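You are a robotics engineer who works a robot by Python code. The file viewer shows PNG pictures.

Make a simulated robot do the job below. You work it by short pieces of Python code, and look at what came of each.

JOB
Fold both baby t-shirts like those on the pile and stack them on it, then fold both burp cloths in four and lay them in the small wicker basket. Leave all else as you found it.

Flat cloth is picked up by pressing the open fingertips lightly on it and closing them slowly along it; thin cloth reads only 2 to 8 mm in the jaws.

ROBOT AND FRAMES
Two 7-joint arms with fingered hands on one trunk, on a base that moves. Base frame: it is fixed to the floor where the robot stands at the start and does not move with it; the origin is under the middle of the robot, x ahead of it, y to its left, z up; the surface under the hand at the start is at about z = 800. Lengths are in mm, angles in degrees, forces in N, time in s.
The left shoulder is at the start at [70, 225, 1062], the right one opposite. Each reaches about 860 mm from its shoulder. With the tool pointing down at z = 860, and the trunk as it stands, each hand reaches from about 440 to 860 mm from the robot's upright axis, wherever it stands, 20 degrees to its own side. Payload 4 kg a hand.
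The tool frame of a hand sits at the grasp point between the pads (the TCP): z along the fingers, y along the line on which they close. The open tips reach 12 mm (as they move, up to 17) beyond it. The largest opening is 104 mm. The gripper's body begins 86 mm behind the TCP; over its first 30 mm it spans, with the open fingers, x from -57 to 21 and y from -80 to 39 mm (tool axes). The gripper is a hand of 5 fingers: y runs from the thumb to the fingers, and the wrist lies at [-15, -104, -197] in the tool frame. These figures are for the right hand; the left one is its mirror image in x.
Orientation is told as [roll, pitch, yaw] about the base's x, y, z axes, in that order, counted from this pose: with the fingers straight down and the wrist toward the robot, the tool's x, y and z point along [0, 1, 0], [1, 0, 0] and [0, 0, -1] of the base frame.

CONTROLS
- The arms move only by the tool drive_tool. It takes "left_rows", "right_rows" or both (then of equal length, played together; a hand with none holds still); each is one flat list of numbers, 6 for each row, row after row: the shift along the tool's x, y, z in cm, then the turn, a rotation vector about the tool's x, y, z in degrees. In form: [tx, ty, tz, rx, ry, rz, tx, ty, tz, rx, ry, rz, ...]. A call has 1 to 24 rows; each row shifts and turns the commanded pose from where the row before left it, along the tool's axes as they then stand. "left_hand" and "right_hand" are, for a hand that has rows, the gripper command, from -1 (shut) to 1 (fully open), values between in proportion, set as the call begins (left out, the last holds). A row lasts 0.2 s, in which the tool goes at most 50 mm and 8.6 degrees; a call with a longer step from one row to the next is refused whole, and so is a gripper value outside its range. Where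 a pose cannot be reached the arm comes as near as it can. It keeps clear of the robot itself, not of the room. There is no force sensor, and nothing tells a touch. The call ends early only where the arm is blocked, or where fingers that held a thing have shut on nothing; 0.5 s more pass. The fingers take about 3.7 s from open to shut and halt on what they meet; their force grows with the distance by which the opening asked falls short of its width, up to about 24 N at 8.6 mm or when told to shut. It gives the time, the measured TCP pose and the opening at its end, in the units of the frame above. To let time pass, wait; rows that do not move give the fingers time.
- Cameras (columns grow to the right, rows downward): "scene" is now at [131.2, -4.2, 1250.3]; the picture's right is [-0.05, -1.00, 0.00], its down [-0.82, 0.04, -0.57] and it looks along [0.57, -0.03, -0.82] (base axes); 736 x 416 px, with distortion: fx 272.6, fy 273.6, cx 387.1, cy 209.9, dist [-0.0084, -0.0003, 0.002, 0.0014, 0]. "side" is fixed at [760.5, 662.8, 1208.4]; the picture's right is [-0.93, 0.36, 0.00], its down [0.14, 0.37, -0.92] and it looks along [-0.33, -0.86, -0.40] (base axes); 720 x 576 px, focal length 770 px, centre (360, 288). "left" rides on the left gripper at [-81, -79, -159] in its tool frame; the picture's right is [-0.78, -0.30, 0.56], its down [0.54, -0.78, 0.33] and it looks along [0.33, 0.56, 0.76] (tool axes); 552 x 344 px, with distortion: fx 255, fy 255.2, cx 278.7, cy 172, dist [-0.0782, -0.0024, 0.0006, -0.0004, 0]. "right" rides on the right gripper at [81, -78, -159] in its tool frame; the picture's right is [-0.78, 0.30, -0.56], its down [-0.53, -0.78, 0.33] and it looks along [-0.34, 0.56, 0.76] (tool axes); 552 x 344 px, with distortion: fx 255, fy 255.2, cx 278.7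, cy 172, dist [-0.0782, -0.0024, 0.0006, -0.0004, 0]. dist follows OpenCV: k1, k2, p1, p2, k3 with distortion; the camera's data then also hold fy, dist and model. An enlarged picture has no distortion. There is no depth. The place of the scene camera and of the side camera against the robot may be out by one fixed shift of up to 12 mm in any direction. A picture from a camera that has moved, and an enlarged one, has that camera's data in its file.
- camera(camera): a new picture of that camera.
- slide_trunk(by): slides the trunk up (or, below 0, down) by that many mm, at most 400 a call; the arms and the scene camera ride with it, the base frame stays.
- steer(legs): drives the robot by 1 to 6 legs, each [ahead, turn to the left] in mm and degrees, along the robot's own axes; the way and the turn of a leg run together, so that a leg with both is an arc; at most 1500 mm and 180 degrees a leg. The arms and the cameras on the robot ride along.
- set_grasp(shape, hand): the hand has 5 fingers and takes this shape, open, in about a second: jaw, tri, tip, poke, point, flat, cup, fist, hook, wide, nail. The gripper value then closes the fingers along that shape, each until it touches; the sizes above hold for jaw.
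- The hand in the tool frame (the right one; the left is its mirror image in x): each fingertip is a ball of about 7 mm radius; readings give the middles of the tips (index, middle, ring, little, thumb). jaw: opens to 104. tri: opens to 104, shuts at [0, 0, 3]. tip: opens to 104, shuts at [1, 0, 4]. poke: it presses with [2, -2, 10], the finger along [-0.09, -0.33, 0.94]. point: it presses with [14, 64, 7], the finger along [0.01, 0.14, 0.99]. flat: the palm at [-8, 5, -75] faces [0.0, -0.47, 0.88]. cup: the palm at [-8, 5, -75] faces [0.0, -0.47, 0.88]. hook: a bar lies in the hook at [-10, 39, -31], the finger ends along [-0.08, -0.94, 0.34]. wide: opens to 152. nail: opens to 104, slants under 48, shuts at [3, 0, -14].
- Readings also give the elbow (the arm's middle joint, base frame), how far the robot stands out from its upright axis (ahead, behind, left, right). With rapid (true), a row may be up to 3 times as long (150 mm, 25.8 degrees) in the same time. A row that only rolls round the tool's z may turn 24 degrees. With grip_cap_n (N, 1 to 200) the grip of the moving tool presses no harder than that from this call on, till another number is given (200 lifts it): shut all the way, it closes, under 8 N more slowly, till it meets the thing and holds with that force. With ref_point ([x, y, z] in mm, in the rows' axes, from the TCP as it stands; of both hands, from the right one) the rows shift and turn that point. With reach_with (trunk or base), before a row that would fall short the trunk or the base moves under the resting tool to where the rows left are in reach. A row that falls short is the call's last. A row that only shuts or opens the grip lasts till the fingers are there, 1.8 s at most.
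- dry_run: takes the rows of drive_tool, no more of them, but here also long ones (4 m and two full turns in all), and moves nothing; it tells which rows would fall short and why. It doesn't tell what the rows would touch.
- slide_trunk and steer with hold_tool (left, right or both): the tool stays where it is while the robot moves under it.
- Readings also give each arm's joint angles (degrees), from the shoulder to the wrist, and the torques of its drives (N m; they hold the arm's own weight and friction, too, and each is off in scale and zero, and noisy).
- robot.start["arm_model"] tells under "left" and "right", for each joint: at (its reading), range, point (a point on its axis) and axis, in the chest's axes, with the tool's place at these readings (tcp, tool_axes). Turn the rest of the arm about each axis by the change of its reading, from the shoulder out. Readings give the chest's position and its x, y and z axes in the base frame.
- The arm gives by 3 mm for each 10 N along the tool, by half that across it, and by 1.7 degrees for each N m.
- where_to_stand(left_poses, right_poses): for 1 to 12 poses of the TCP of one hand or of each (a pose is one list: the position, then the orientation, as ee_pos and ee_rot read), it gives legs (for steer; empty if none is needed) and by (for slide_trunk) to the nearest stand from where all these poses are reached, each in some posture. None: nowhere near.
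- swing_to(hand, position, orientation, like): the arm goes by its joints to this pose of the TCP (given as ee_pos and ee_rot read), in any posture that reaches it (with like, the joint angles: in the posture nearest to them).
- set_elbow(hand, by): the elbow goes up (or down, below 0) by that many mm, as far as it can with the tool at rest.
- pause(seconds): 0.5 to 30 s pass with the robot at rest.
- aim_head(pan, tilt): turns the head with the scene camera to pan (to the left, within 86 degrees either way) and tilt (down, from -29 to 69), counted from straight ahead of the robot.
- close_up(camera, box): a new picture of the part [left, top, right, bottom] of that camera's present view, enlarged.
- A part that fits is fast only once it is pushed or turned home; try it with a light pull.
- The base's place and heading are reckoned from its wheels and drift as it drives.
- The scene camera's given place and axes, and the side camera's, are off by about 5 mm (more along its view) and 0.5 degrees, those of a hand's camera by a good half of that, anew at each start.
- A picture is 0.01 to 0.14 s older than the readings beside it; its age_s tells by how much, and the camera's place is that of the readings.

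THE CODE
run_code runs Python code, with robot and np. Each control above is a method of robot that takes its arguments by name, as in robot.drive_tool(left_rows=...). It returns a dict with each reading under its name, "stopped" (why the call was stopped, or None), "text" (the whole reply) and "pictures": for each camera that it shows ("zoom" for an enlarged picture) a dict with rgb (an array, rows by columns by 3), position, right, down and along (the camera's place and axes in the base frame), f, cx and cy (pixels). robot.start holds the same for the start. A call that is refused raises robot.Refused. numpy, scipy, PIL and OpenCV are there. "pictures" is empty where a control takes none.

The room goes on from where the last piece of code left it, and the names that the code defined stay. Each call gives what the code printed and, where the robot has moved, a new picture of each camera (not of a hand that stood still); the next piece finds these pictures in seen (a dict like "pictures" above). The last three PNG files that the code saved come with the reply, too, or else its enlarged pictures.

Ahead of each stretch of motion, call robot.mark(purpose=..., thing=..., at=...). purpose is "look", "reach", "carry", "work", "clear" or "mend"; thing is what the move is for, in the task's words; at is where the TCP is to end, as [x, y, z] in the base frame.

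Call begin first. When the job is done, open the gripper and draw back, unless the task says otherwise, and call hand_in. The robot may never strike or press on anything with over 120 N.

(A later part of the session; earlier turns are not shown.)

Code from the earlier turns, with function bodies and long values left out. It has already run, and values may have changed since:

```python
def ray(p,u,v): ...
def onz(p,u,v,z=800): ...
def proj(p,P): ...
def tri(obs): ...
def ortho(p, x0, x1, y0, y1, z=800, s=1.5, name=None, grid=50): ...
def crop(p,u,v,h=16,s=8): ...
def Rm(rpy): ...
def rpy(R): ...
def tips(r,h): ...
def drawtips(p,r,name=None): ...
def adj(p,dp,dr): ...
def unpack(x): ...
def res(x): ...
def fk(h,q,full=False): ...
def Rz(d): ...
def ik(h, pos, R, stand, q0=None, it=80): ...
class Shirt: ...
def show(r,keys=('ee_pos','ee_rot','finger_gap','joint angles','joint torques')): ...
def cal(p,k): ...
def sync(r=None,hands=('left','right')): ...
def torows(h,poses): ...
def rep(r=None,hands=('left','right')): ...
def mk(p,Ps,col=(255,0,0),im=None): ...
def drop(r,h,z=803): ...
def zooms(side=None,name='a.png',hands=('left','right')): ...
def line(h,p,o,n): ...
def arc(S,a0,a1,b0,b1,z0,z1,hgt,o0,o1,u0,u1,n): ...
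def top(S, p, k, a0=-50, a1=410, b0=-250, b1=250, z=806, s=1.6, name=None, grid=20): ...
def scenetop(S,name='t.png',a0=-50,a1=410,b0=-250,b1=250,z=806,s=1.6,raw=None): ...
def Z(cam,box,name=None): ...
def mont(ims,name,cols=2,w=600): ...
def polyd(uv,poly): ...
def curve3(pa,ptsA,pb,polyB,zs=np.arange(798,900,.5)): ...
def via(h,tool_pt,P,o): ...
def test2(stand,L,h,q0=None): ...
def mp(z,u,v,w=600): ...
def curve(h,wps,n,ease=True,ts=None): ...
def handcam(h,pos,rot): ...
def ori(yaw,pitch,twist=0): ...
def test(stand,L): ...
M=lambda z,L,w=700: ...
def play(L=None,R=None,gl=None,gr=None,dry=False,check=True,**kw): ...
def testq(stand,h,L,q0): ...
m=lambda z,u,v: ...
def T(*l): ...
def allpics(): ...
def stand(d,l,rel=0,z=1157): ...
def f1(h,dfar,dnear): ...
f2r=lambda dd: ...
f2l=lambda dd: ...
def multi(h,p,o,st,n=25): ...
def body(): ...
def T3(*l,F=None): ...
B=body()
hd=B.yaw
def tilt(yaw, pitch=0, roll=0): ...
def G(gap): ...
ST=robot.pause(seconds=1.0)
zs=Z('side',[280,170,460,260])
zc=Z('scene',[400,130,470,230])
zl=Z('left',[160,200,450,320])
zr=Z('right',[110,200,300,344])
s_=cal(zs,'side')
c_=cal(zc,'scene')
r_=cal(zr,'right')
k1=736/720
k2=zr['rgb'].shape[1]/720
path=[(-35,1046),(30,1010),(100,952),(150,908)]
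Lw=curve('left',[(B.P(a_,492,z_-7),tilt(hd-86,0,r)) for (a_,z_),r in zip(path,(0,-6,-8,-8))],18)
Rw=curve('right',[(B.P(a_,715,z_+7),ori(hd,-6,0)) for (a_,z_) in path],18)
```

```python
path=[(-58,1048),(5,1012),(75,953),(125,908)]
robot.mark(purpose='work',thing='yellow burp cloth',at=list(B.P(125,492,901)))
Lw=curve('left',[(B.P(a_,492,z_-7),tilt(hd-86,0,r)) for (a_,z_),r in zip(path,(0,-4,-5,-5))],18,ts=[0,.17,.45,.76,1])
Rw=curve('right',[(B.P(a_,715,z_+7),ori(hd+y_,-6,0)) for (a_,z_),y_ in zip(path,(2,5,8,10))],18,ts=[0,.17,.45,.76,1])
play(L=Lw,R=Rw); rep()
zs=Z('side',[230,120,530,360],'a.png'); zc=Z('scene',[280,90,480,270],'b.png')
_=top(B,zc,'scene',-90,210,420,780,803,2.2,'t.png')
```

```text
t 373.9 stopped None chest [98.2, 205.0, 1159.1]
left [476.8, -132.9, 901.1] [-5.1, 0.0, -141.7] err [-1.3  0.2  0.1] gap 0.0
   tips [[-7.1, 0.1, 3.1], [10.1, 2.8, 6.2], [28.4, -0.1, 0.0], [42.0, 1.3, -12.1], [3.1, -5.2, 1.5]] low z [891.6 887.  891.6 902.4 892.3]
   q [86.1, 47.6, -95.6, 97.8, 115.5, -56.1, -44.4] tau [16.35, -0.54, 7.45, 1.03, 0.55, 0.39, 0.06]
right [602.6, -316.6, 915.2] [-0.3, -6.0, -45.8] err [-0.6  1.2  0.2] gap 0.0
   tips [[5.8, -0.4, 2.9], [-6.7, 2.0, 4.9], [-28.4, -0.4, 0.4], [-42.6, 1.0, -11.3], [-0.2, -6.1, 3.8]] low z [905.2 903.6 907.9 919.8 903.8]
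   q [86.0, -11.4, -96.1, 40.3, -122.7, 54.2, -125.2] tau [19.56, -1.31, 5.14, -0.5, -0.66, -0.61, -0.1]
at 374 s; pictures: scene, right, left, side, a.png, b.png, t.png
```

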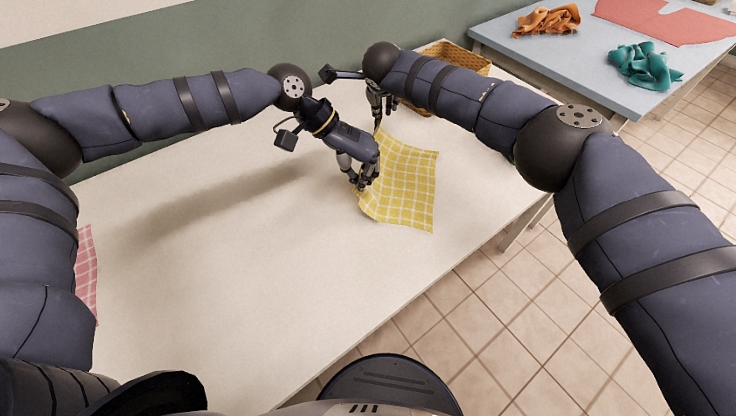

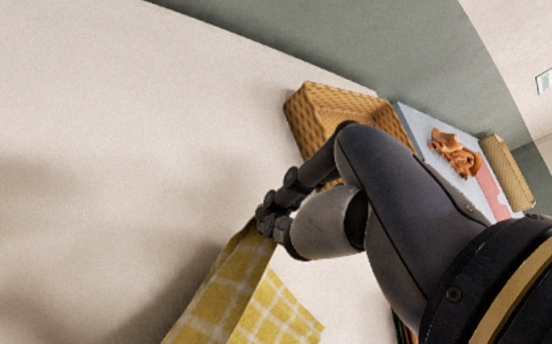

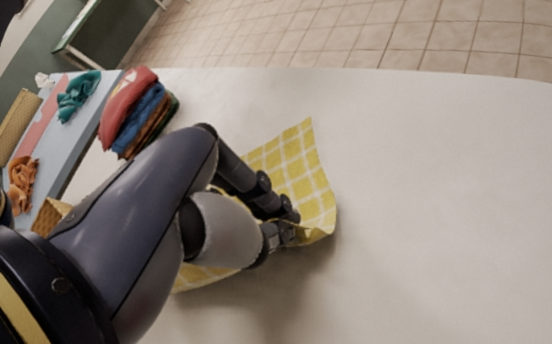

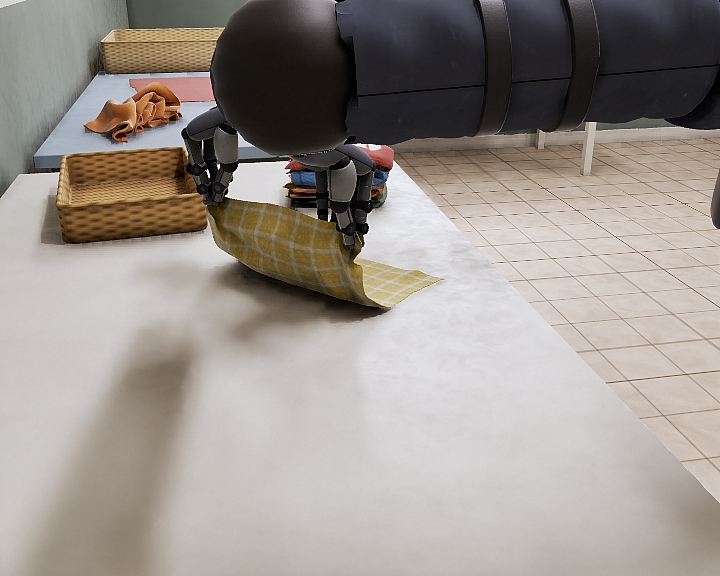

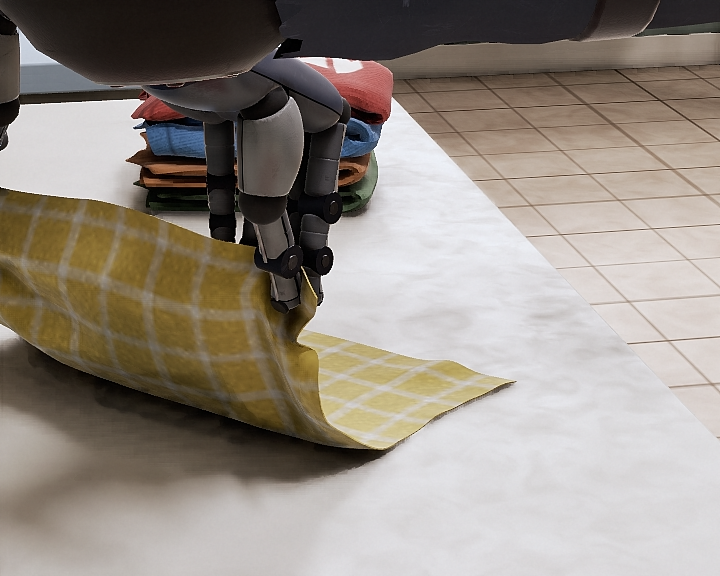

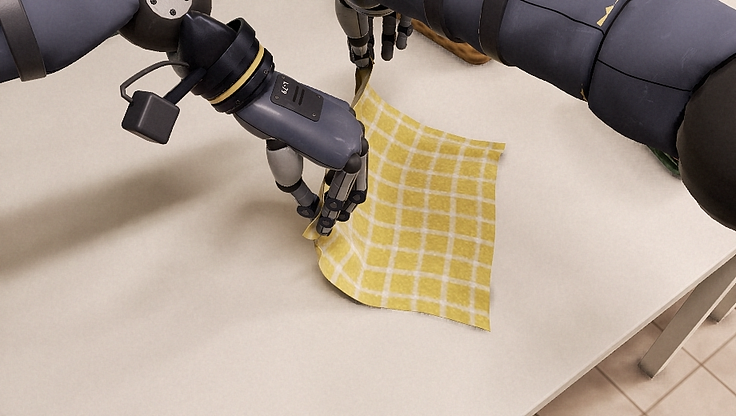

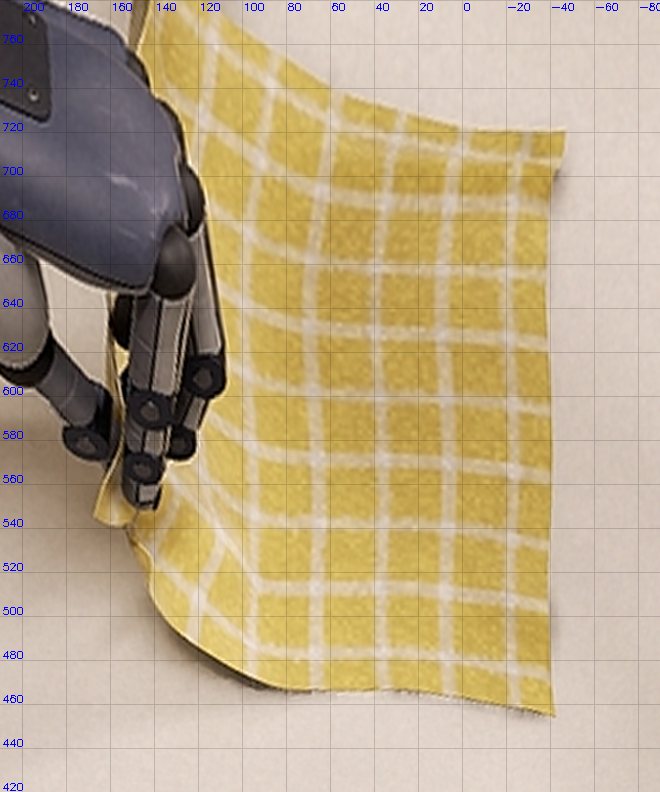

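```python
robot.mark(purpose='work',thing='yellow burp cloth',at=list(B.P(-19,479,820)))
ts=[0,.22,.6,1]
Lw=curve('left',[(B.P(97,489,897),tilt(hd-87,2,-4)),(B.P(40,483,878),tilt(hd-88,10,-2)),(B.P(-8,479,838),tilt(hd-89,17,0))],12,ts=ts)
Rw=curve('right',[(B.P(97,712,895),tilt(hd+8,-4,0)),(B.P(40,706,876),tilt(hd+5,-2,3)),(B.P(-8,702,838),tilt(hd+2,0,6))],12,ts=ts)
play(L=Lw,R=Rw); rep()
zs=Z('side',[210,150,490,340],'a.png'); zc=Z('scene',[320,110,480,260],'b.png')
pl=robot.camera(camera='left')['pictures']['left']; pr=robot.camera(camera='right')['pictures']['right']
mont([top(B,p_,k_,-90,150,420,780,806,2.0) for p_,k_ in((zc,'scene'),(pl,'left'),(pr,'right'))],'t.png',3,480)
```

```text
t 376.8 stopped None chest [98.2, 204.8, 1156.9]
left [359.5, -196.8, 838.1] [0.1, 17.0, -144.6] err [-1.2  0.1  0.1] gap 0.0
   tips [[-7.1, 0.1, 3.1], [10.1, 2.8, 6.2], [28.4, -0.1, 0.0], [42.0, 1.3, -12.1], [3.1, -5.2, 1.5]] low z [828.1 824.4 831.2 842.4 831.2]
   q [90.0, 18.5, -107.5, 91.8, 95.7, -53.3, -18.3] tau [17.66, -0.47, 7.36, 0.72, 0.13, 0.44, -0.01]
right [485.3, -381.1, 838.6] [5.9, -0.2, -53.8] err [-0.4  0.5  0.6] gap 0.0
   tips [[5.8, -0.4, 2.9], [-6.7, 2.0, 4.9], [-28.4, -0.4, 0.4], [-42.6, 1.0, -11.3], [-0.2, -6.1, 3.8]] low z [829.3 826.  828.3 838.5 827.8]
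   q [80.8, 11.1, -97.6, 61.2, -124.3, 51.6, -115.3] tau [20.24, -0.88, 6.69, -0.15, -0.61, -0.41, -0.11]
at 377 s; pictures: scene, right, left, side, a.png, b.png, t.png
```

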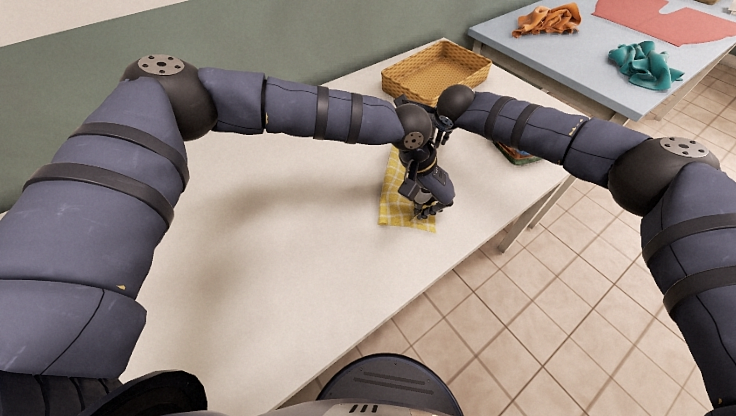

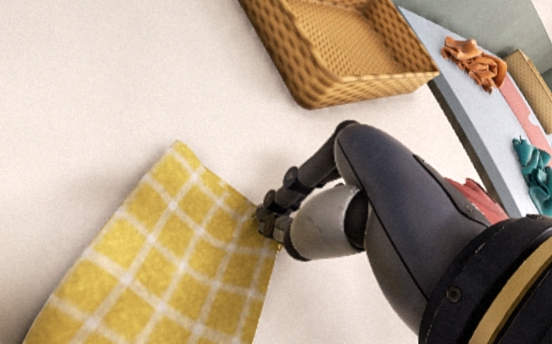

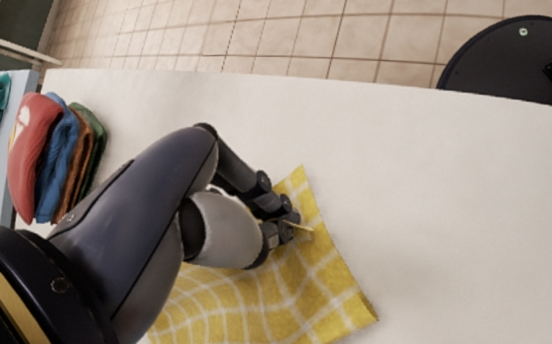

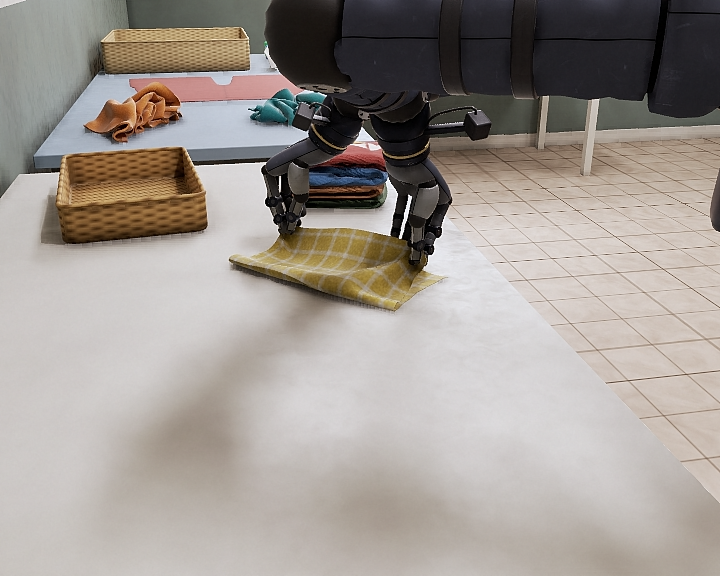

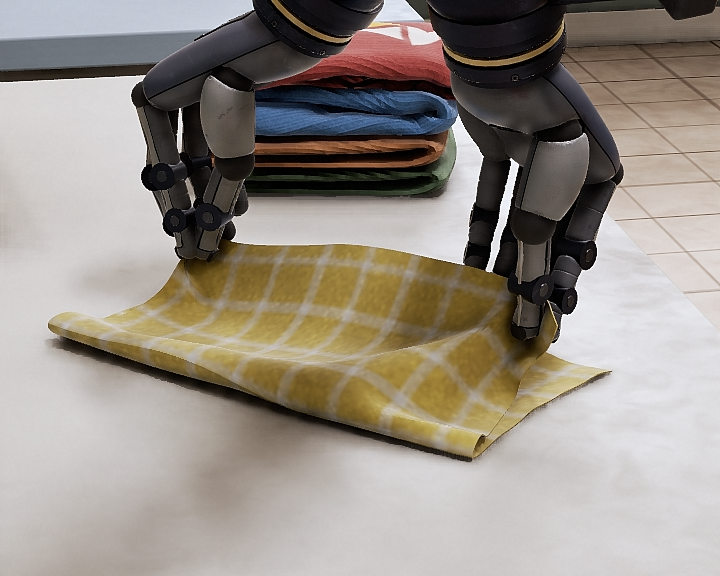

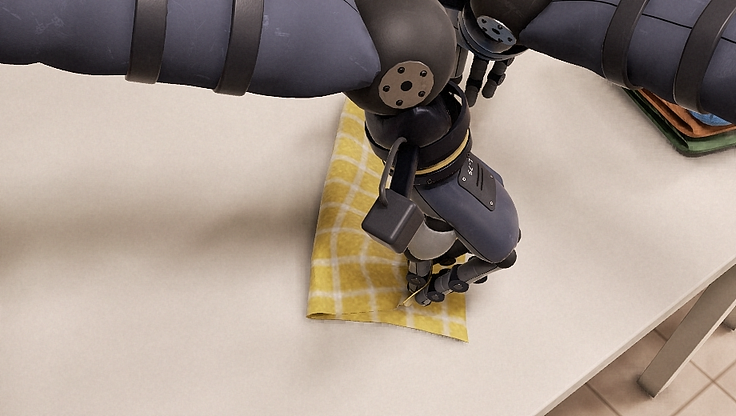

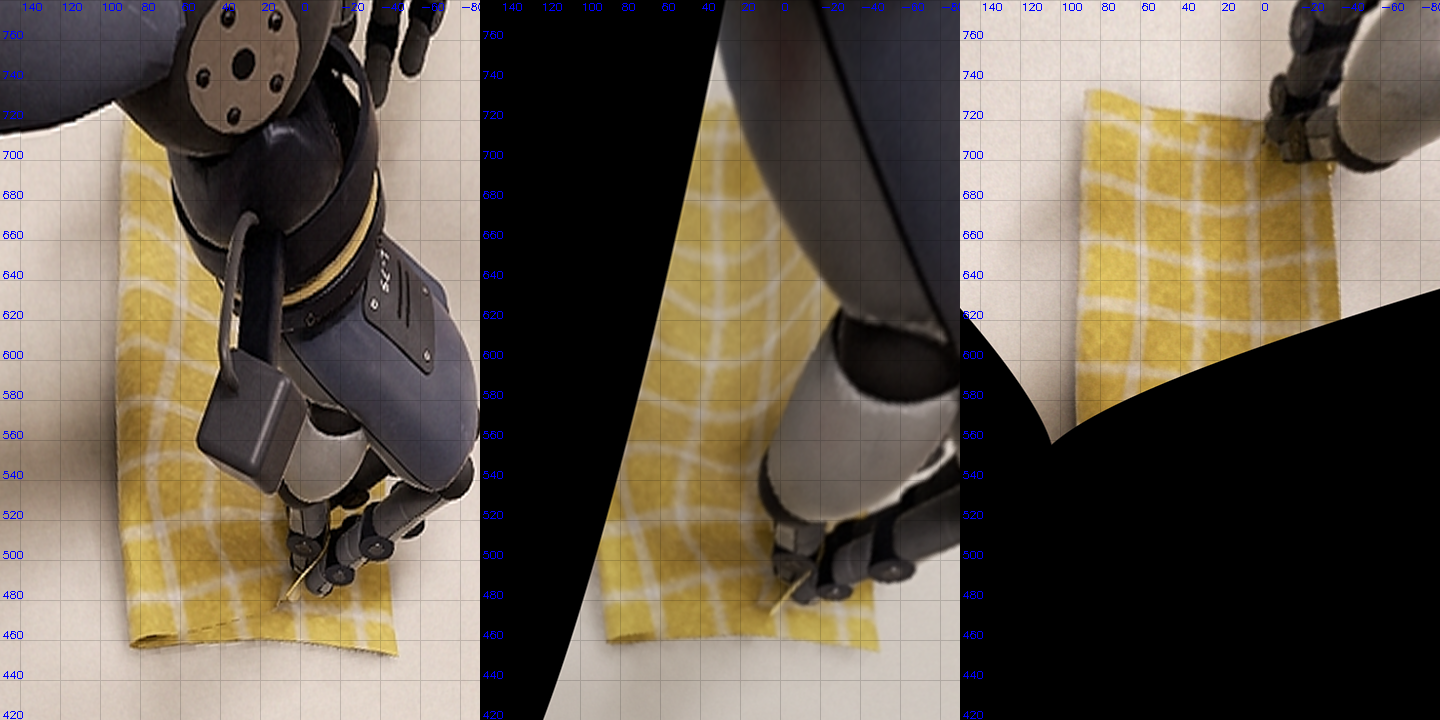

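```python
oL=tilt(hd-89,20,2); oR=tilt(hd+2,0,5)
play(L=curve('left',[(B.P(-23,478,821),oL)],4),R=curve('right',[(B.P(-21,703,820),oR)],4)); rep()
robot.mark(purpose='clear',thing='yellow burp cloth',at=list(B.P(-50,470,900)))
play(L=line('left',B.P(-25,478,823),oL,5),R=line('right',B.P(-21,703,822),oR,5),gl=22,gr=22)
z1=Z('side',[210,190,490,340])
Lw=curve('left',[(B.P(-52,476,830),oL),(B.P(-55,470,900),tilt(hd-85,10,0))],8)
Rw=curve('right',[(B.P(-34,706,845),oR),(B.P(-75,705,910),tilt(hd+5,0,0))],8)
play(L=Lw,R=Rw); rep()
zs=Z('side',[210,190,490,340]); zc=Z('scene',[340,120,480,250],'b.png')
mont([z1,zs],'a.png',2,720)
pl=robot.camera(camera='left')['pictures']['left']; pr=robot.camera(camera='right')['pictures']['right']
mont([top(B,p_,k_,-90,150,420,780,806,2.0) for p_,k_ in((zc,'scene'),(pl,'left'),(pr,'right'))],'t.png',3,480)
```

```text
t 378.1 stopped None chest [98.2, 204.9, 1156.9]
left [346.2, -204.3, 820.7] [2.1, 20.0, -144.8] err [-1.5  0.2 -0.3] gap 0.0
   tips [[-7.1, 0.1, 3.1], [10.1, 2.8, 6.2], [28.4, -0.1, 0.0], [42.0, 1.3, -12.1], [3.1, -5.2, 1.5]] low z [810.5 807.3 814.7 826.1 814.2]
   q [89.3, 13.8, -109.3, 89.6, 91.9, -53.5, -15.1] tau [17.81, -0.63, 7.43, 0.35, 0.33, 0.24, -0.01]
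right [474.8, -389.0, 820.6] [4.9, -0.2, -53.6] err [-0.7  0.7  0.6] gap 0.0
   tips [[5.8, -0.4, 2.9], [-6.7, 2.0, 4.9], [-28.4, -0.4, 0.4], [-42.6, 1.0, -11.3], [-0.2, -6.1, 3.8]] low z [811.2 808.2 810.8 821.2 809.8]
   q [79.5, 11.8, -98.6, 60.5, -125.3, 50.2, -115.7] tau [19.88, 0.05, 6.74, 0.2, -0.75, -0.44, 0.01]
t 382.1 stopped None chest [98.3, 204.9, 1156.6]
left [315.5, -215.1, 900.1] [0.1, 9.9, -140.9] err [-1.3  0.7  0.1] gap 21.7
   tips [[-5.7, 17.6, 5.0], [10.4, 17.5, 4.4], [27.3, 19.1, -0.3], [43.6, 21.1, -11.5], [-1.0, -19.2, 3.8]] low z [885.1 885.8 890.2 900.9 892.7]
   q [93.9, 17.6, -102.5, 95.2, 97.3, -51.6, -10.0] tau [17.95, -0.36, 7.9, -0.53, 0.19, 0.51, -0.03]
right [430.7, -421.2, 911.1] [-0.1, 0.2, -50.9] err [-1.2  0.4  1.1] gap 23.6
   tips [[6.1, 18.3, 4.0], [-11.0, 17.6, 3.9], [-28.1, 19.8, -0.3], [-43.4, 20.0, -11.6], [-0.3, -18.5, 2.8]] low z [900.  900.2 904.4 915.7 901.4]
   q [88.8, 20.0, -97.0, 69.2, -117.9, 58.2, -125.5] tau [20.24, -0.44, 7.65, -0.58, -0.58, -0.41, -0.06]
at 382 s; pictures: scene, right, left, side, b.png, a.png, t.png
```

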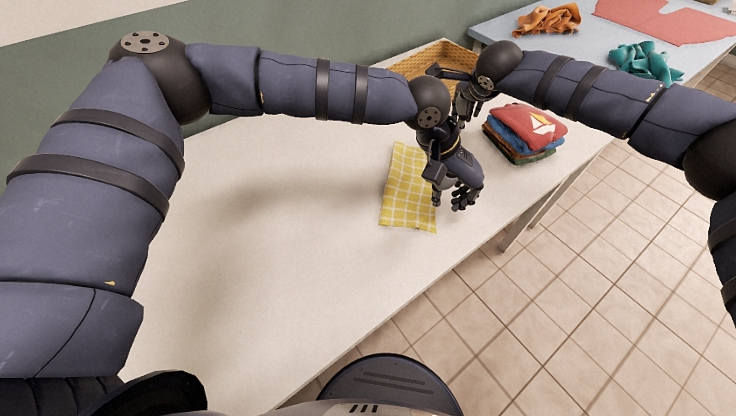

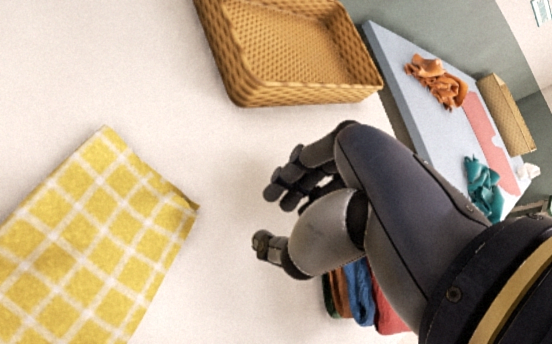

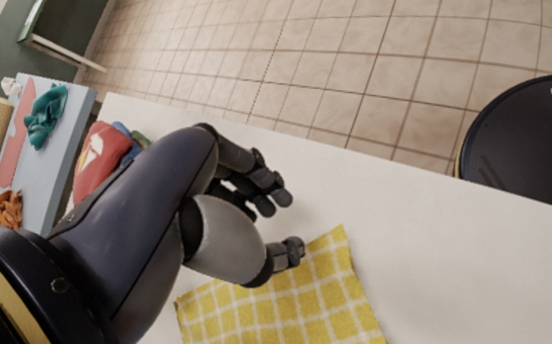

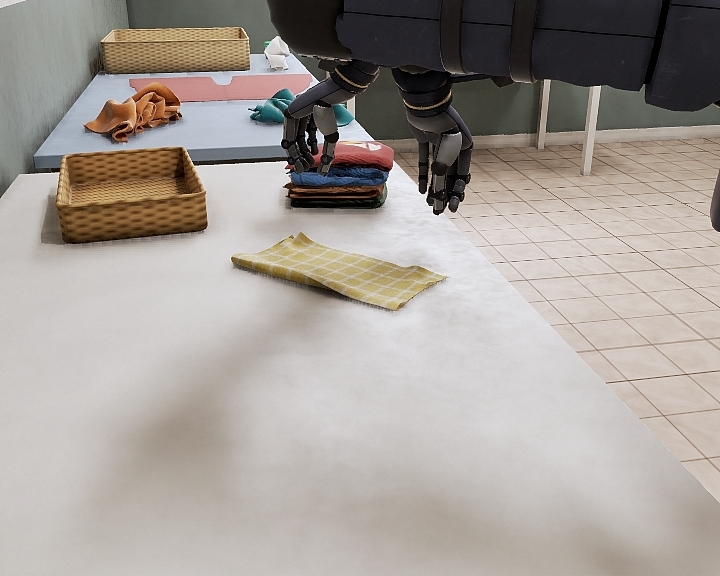

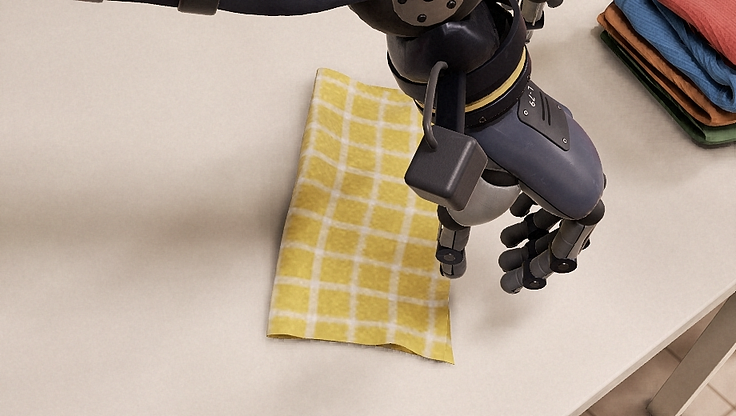

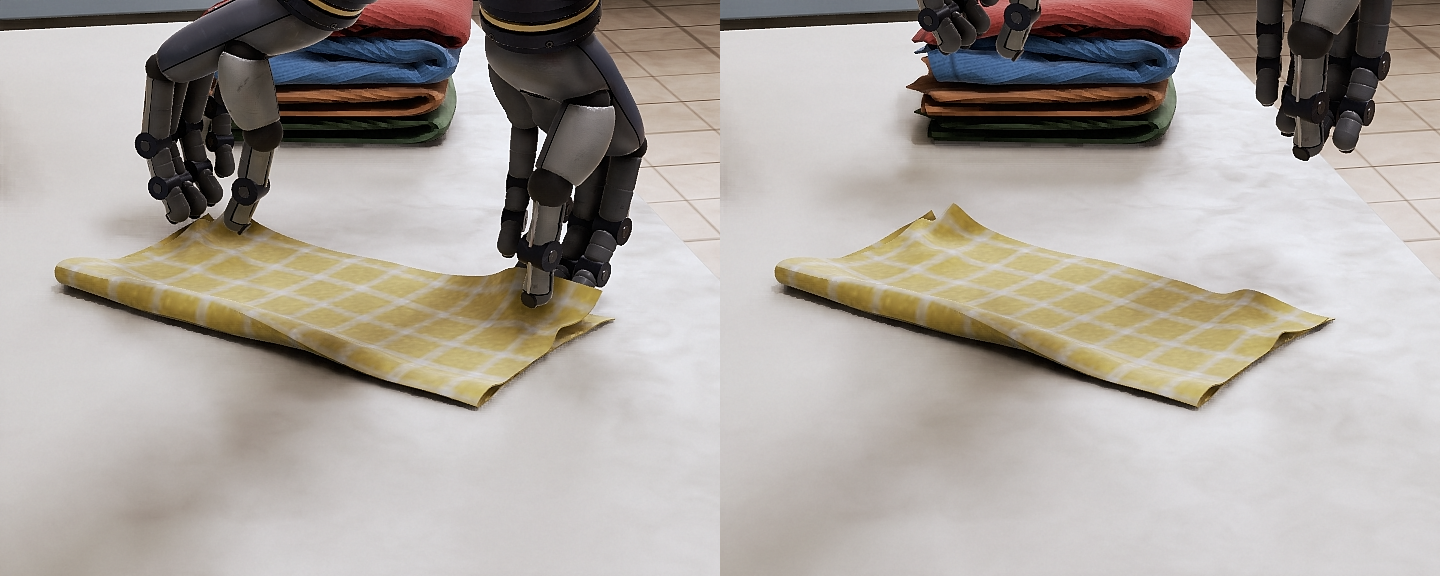

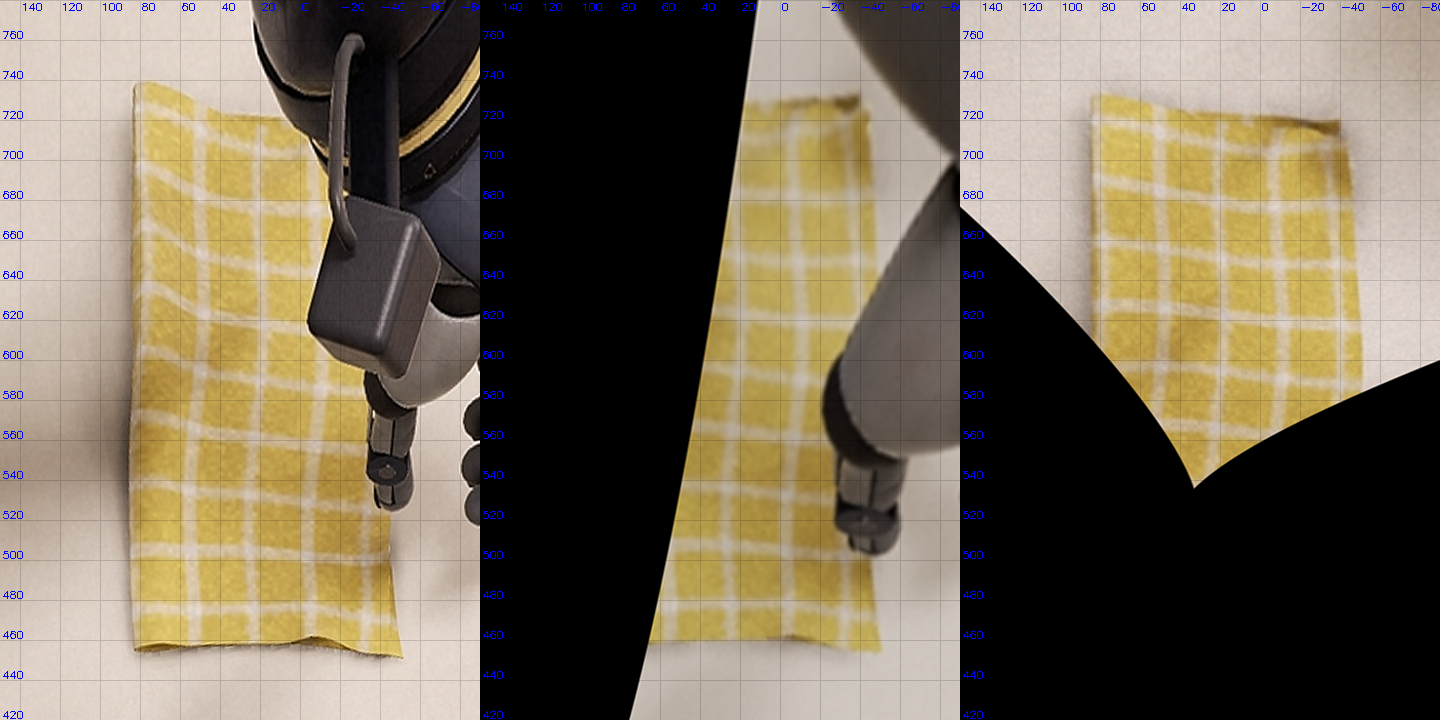

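```python
def appr(th,ph,z=850,aL=64,aR=-26,bL=594,bR=586.5):
    Lw=curve('left',[(B.P(70,510,915),tilt(hd-55,4,-6)),(B.P(aL+22,bL-10,z+30),tilt(hd-th-6,-3,-ph)),(B.P(aL,bL,z),tilt(hd-th,-4,-ph))],16,ts=[0,.4,.8,1])
    Rw=curve('right',[(B.P(-85,660,910),tilt(hd+8,-2,8)),(B.P(aR-24,bR+8,z+30),tilt(hd+th,-3,ph)),(B.P(aR,bR,z),tilt(hd+th,-4,ph))],len(Lw),ts=[0,.4,.8,1])
    return Lw,Rw
for th,ph in ((8,12),(10,15),(14,15),(18,15),(14,18),(20,12),(24,12)):
    Lw,Rw=appr(th,ph); print(th,ph,len(Lw),play(L=Lw,R=Rw,dry=True)[:170].replace('\n',' '))
p=robot.camera(camera='scene')['pictures']['scene']
zb=Z('scene',[370,25,510,125],'b.png')
```

```text
8 12 21 every row is in reach left fingertips at the last pose, as now bent (base frame): [[486.0, -271.0, 849.0], [501.0, -264.0, 845.0], [517.0, -257.0, 846.0], [533.0, -250.0,
10 15 21 every row is in reach left fingertips at the last pose, as now bent (base frame): [[485.0, -271.0, 849.0], [500.0, -264.0, 845.0], [517.0, -258.0, 845.0], [533.0, -252.0,
14 15 19 every row is in reach left fingertips at the last pose, as now bent (base frame): [[484.0, -271.0, 849.0], [499.0, -265.0, 845.0], [516.0, -260.0, 845.0], [533.0, -256.0,
18 15 17 every row is in reach left fingertips at the last pose, as now bent (base frame): [[483.0, -271.0, 850.0], [498.0, -266.0, 845.0], [515.0, -263.0, 845.0], [533.0, -259.0,
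14 18 19 every row is in reach left fingertips at the last pose, as now bent (base frame): [[484.0, -271.0, 850.0], [499.0, -265.0, 844.0], [516.0, -261.0, 843.0], [533.0, -256.0,
20 12 16 every row is in reach left fingertips at the last pose, as now bent (base frame): [[482.0, -271.0, 849.0], [498.0, -267.0, 846.0], [515.0, -264.0, 846.0], [532.0, -261.0,
24 12 16 every row is in reach left fingertips at the last pose, as now bent (base frame): [[480.0, -270.0, 849.0], [497.0, -268.0, 845.0], [514.0, -266.0, 846.0], [531.0, -264.0,
at 382 s; pictures: scene, side, b.png
```

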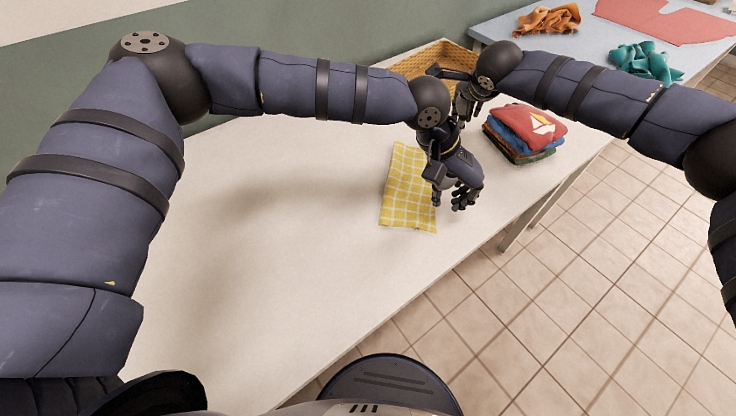

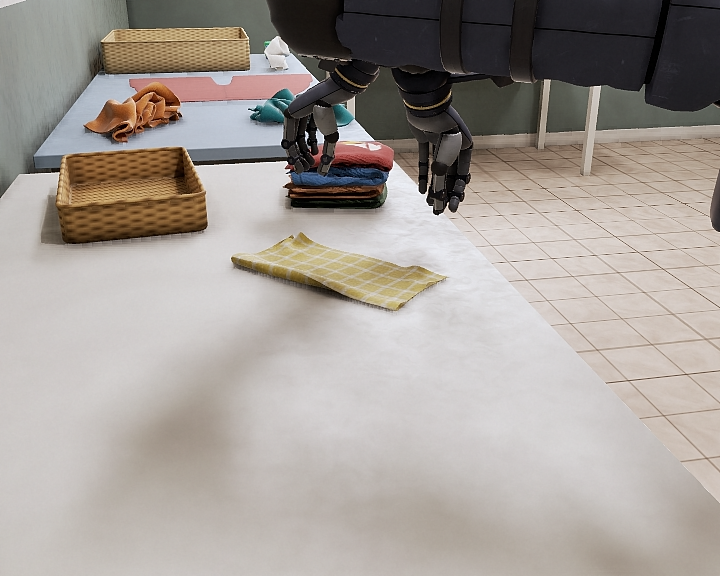

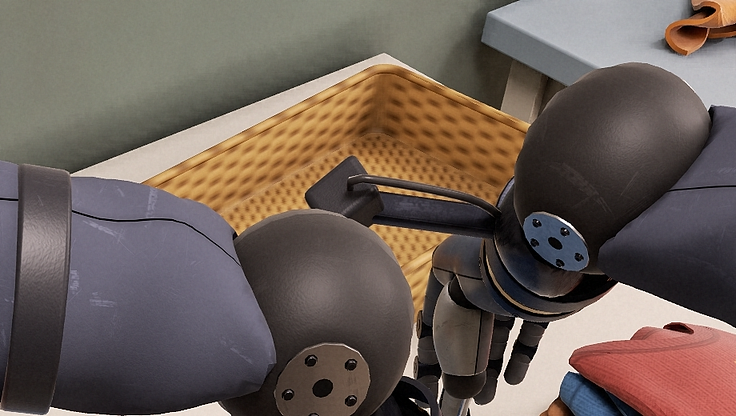

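```python
th,ph=14,15
robot.mark(purpose='reach',thing='yellow burp cloth',at=list(B.P(64,594,814)))
Lw,Rw=appr(th,ph,z=842)
def camc(h,pose): return pose[0]+pose[1]@np.array([86 if h=='right' else -86,-86,-170])
print([round(np.linalg.norm(camc('left',l)-camc('right',r))) for l,r in zip(Lw,Rw)])
play(L=Lw,R=Rw,gl=50,gr=50); rep()
zs=Z('side',[210,150,490,340],'a.png'); zc=Z('scene',[330,80,490,250],'b.png')
pl=robot.camera(camera='left')['pictures']['left']; pr=robot.camera(camera='right')['pictures']['right']
mont([top(B,p_,k_,-90,150,420,780,805,2.0) for p_,k_ in((zc,'scene'),(pl,'left'),(pr,'right'))],'t.png',3,480)
```

```text
[229, 225, 220, 215, 210, 205, 201, 196, 188, 173, 158, 143, 130, 117, 104, 91, 79, 69, 62]
t 386.3 stopped None chest [98.2, 204.9, 1156.9]
left [483.9, -251.5, 842.6] [-14.7, -4.1, -70.0] err [-0.9  0.3  0.6] gap 49.0
   tips [[-6.3, 31.8, 3.8], [10.8, 31.9, 3.4], [28.0, 32.1, 0.3], [42.3, 33.8, -12.3], [-0.3, -32.7, 3.7]] low z [835.8 831.9 830.5 839.2 829.8]
   q [81.9, 37.1, -102.9, 97.5, 47.0, -39.5, 72.8] tau [16.98, -0.2, 7.65, 0.99, -0.51, 0.61, -0.02]
right [405.4, -295.2, 842.8] [14.8, -4.0, -41.8] err [-0.7  0.8  0.8] gap 49.0
   tips [[5.9, 32.2, 3.7], [-10.3, 32.2, 4.1], [-27.4, 32.5, -0.1], [-43.4, 33.7, -11.7], [0.4, -32.1, 3.6]] low z [836.  831.5 831.2 838.4 830.2]
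   q [75.4, 32.9, -94.3, 97.4, -136.4, 46.8, -107.8] tau [16.13, 0.37, 8.31, 0.88, -0.65, -0.64, -0.12]
at 386 s; pictures: scene, right, left, side, a.png, b.png, t.png
```

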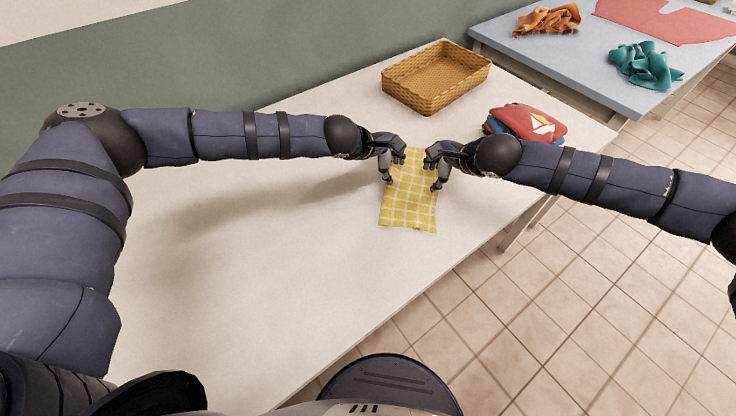

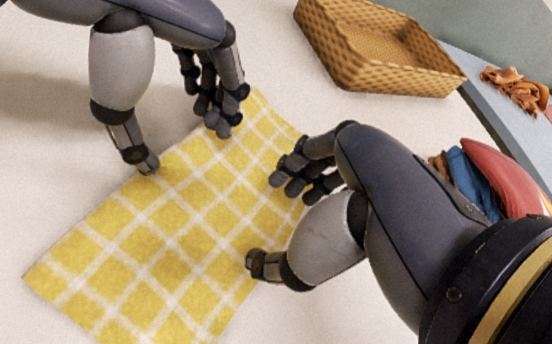

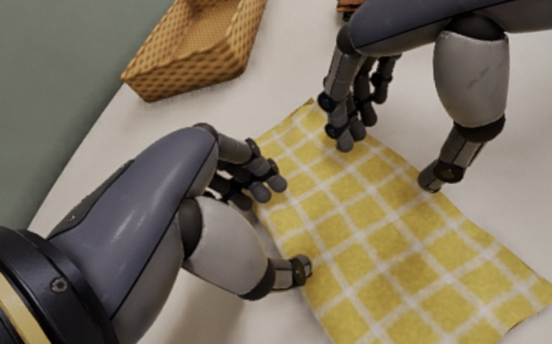

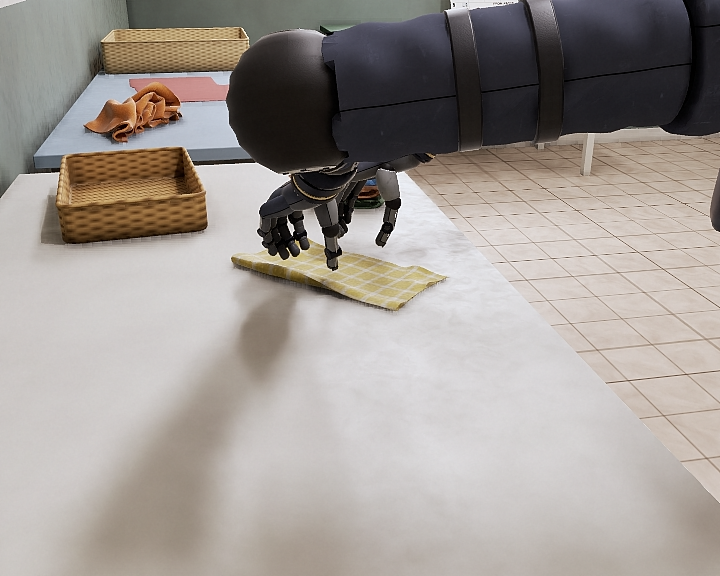

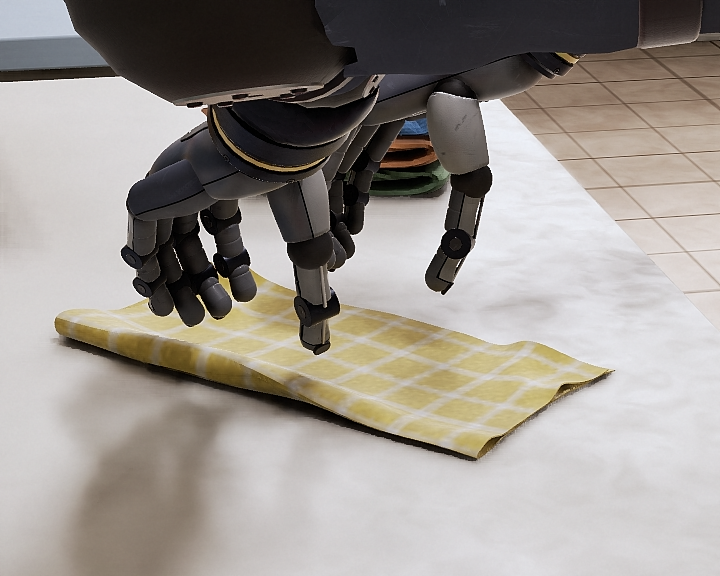

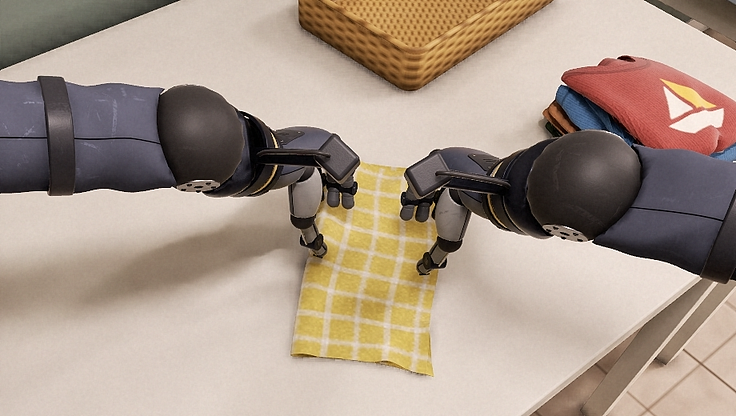

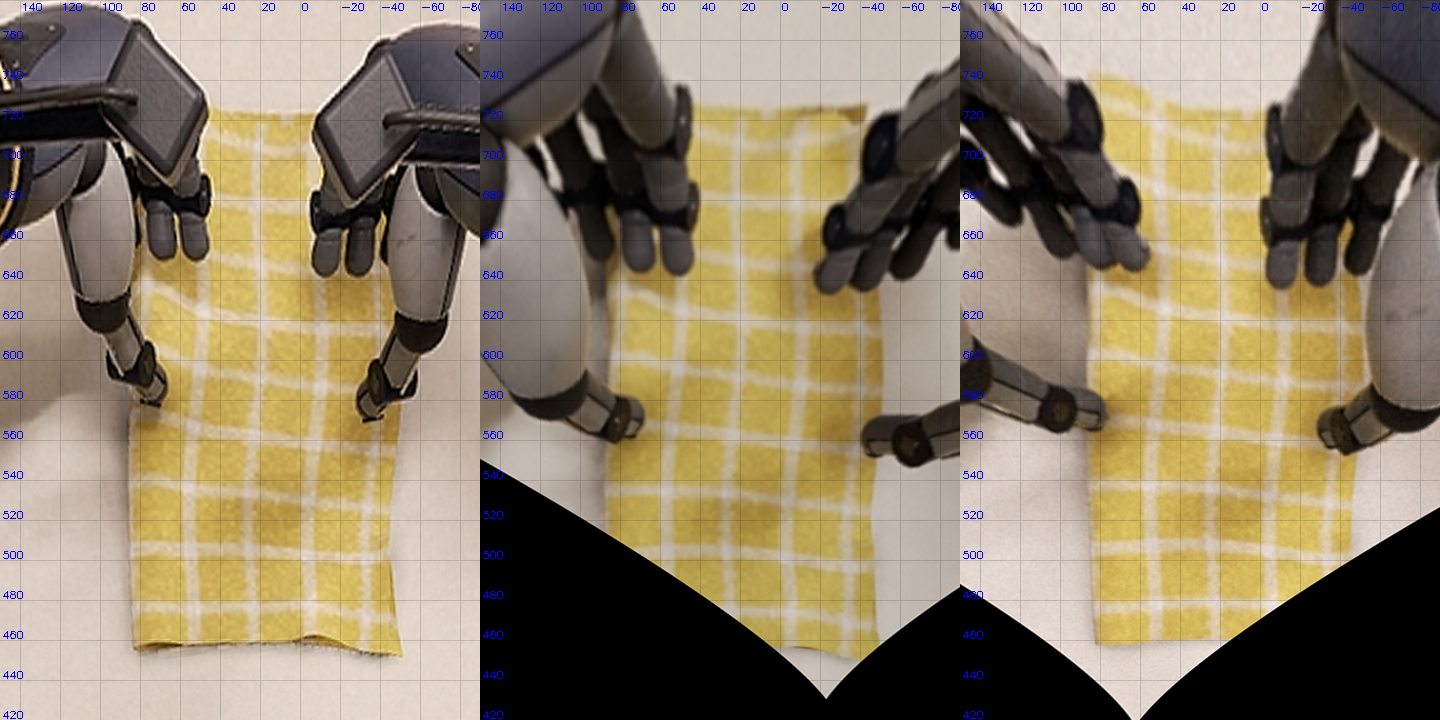

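```python
oL=tilt(hd-th,-2.6,-ph); oR=tilt(hd+th,-2.8,ph)
play(L=curve('left',[(B.P(63,593,812.3),oL)],5),R=curve('right',[(B.P(-25,586,812.3),oR)],5)); rep()
for h in('left','right'): print([np.round(B.ab(t)) for t in tips(ST,h)])
zs=Z('side',[220,200,460,330]); zl=Z('left',[200,90,500,330]); zr=Z('right',[60,90,360,330])
mont([zl,zr,zs],'m.png',2,700)
```

```text
t 387.9 stopped None chest [97.9, 205.4, 1156.9]
left [482.9, -251.4, 814.4] [-14.8, -2.6, -70.1] err [-0.5  0.1  2.1] gap 49.0
   tips [[-6.3, 31.8, 3.8], [10.8, 31.9, 3.4], [28.0, 32.1, 0.3], [42.3, 33.8, -12.3], [-0.3, -32.7, 3.7]] low z [806.8 802.8 801.4 810.  802.4]
   q [79.1, 35.5, -103.3, 94.2, 46.8, -37.9, 71.9] tau [15.54, -0.19, 6.77, 1.19, -0.38, 0.34, 0.02]
right [405.8, -294.3, 814.0] [14.9, -3.0, -41.8] err [-0.8  0.8  1.7] gap 49.0
   tips [[5.9, 32.2, 3.7], [-10.3, 32.2, 4.1], [-27.4, 32.5, -0.1], [-43.4, 33.7, -11.7], [0.4, -32.1, 3.6]] low z [806.6 802.1 801.8 808.9 801.9]
   q [72.7, 31.6, -95.1, 94.4, -137.9, 44.6, -107.8] tau [15.61, 0.15, 7.41, 1.64, -0.59, -0.38, 0.0]
[array([ 48., 622.]), array([ 64., 626.]), array([ 81., 631.]), array([ 97., 636.]), array([ 69., 561.])]
[array([-11., 615.]), array([-26., 619.]), array([-43., 623.]), array([-61., 628.]), array([-32., 554.])]
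at 388 s; pictures: scene, right, left, side, m.png
```

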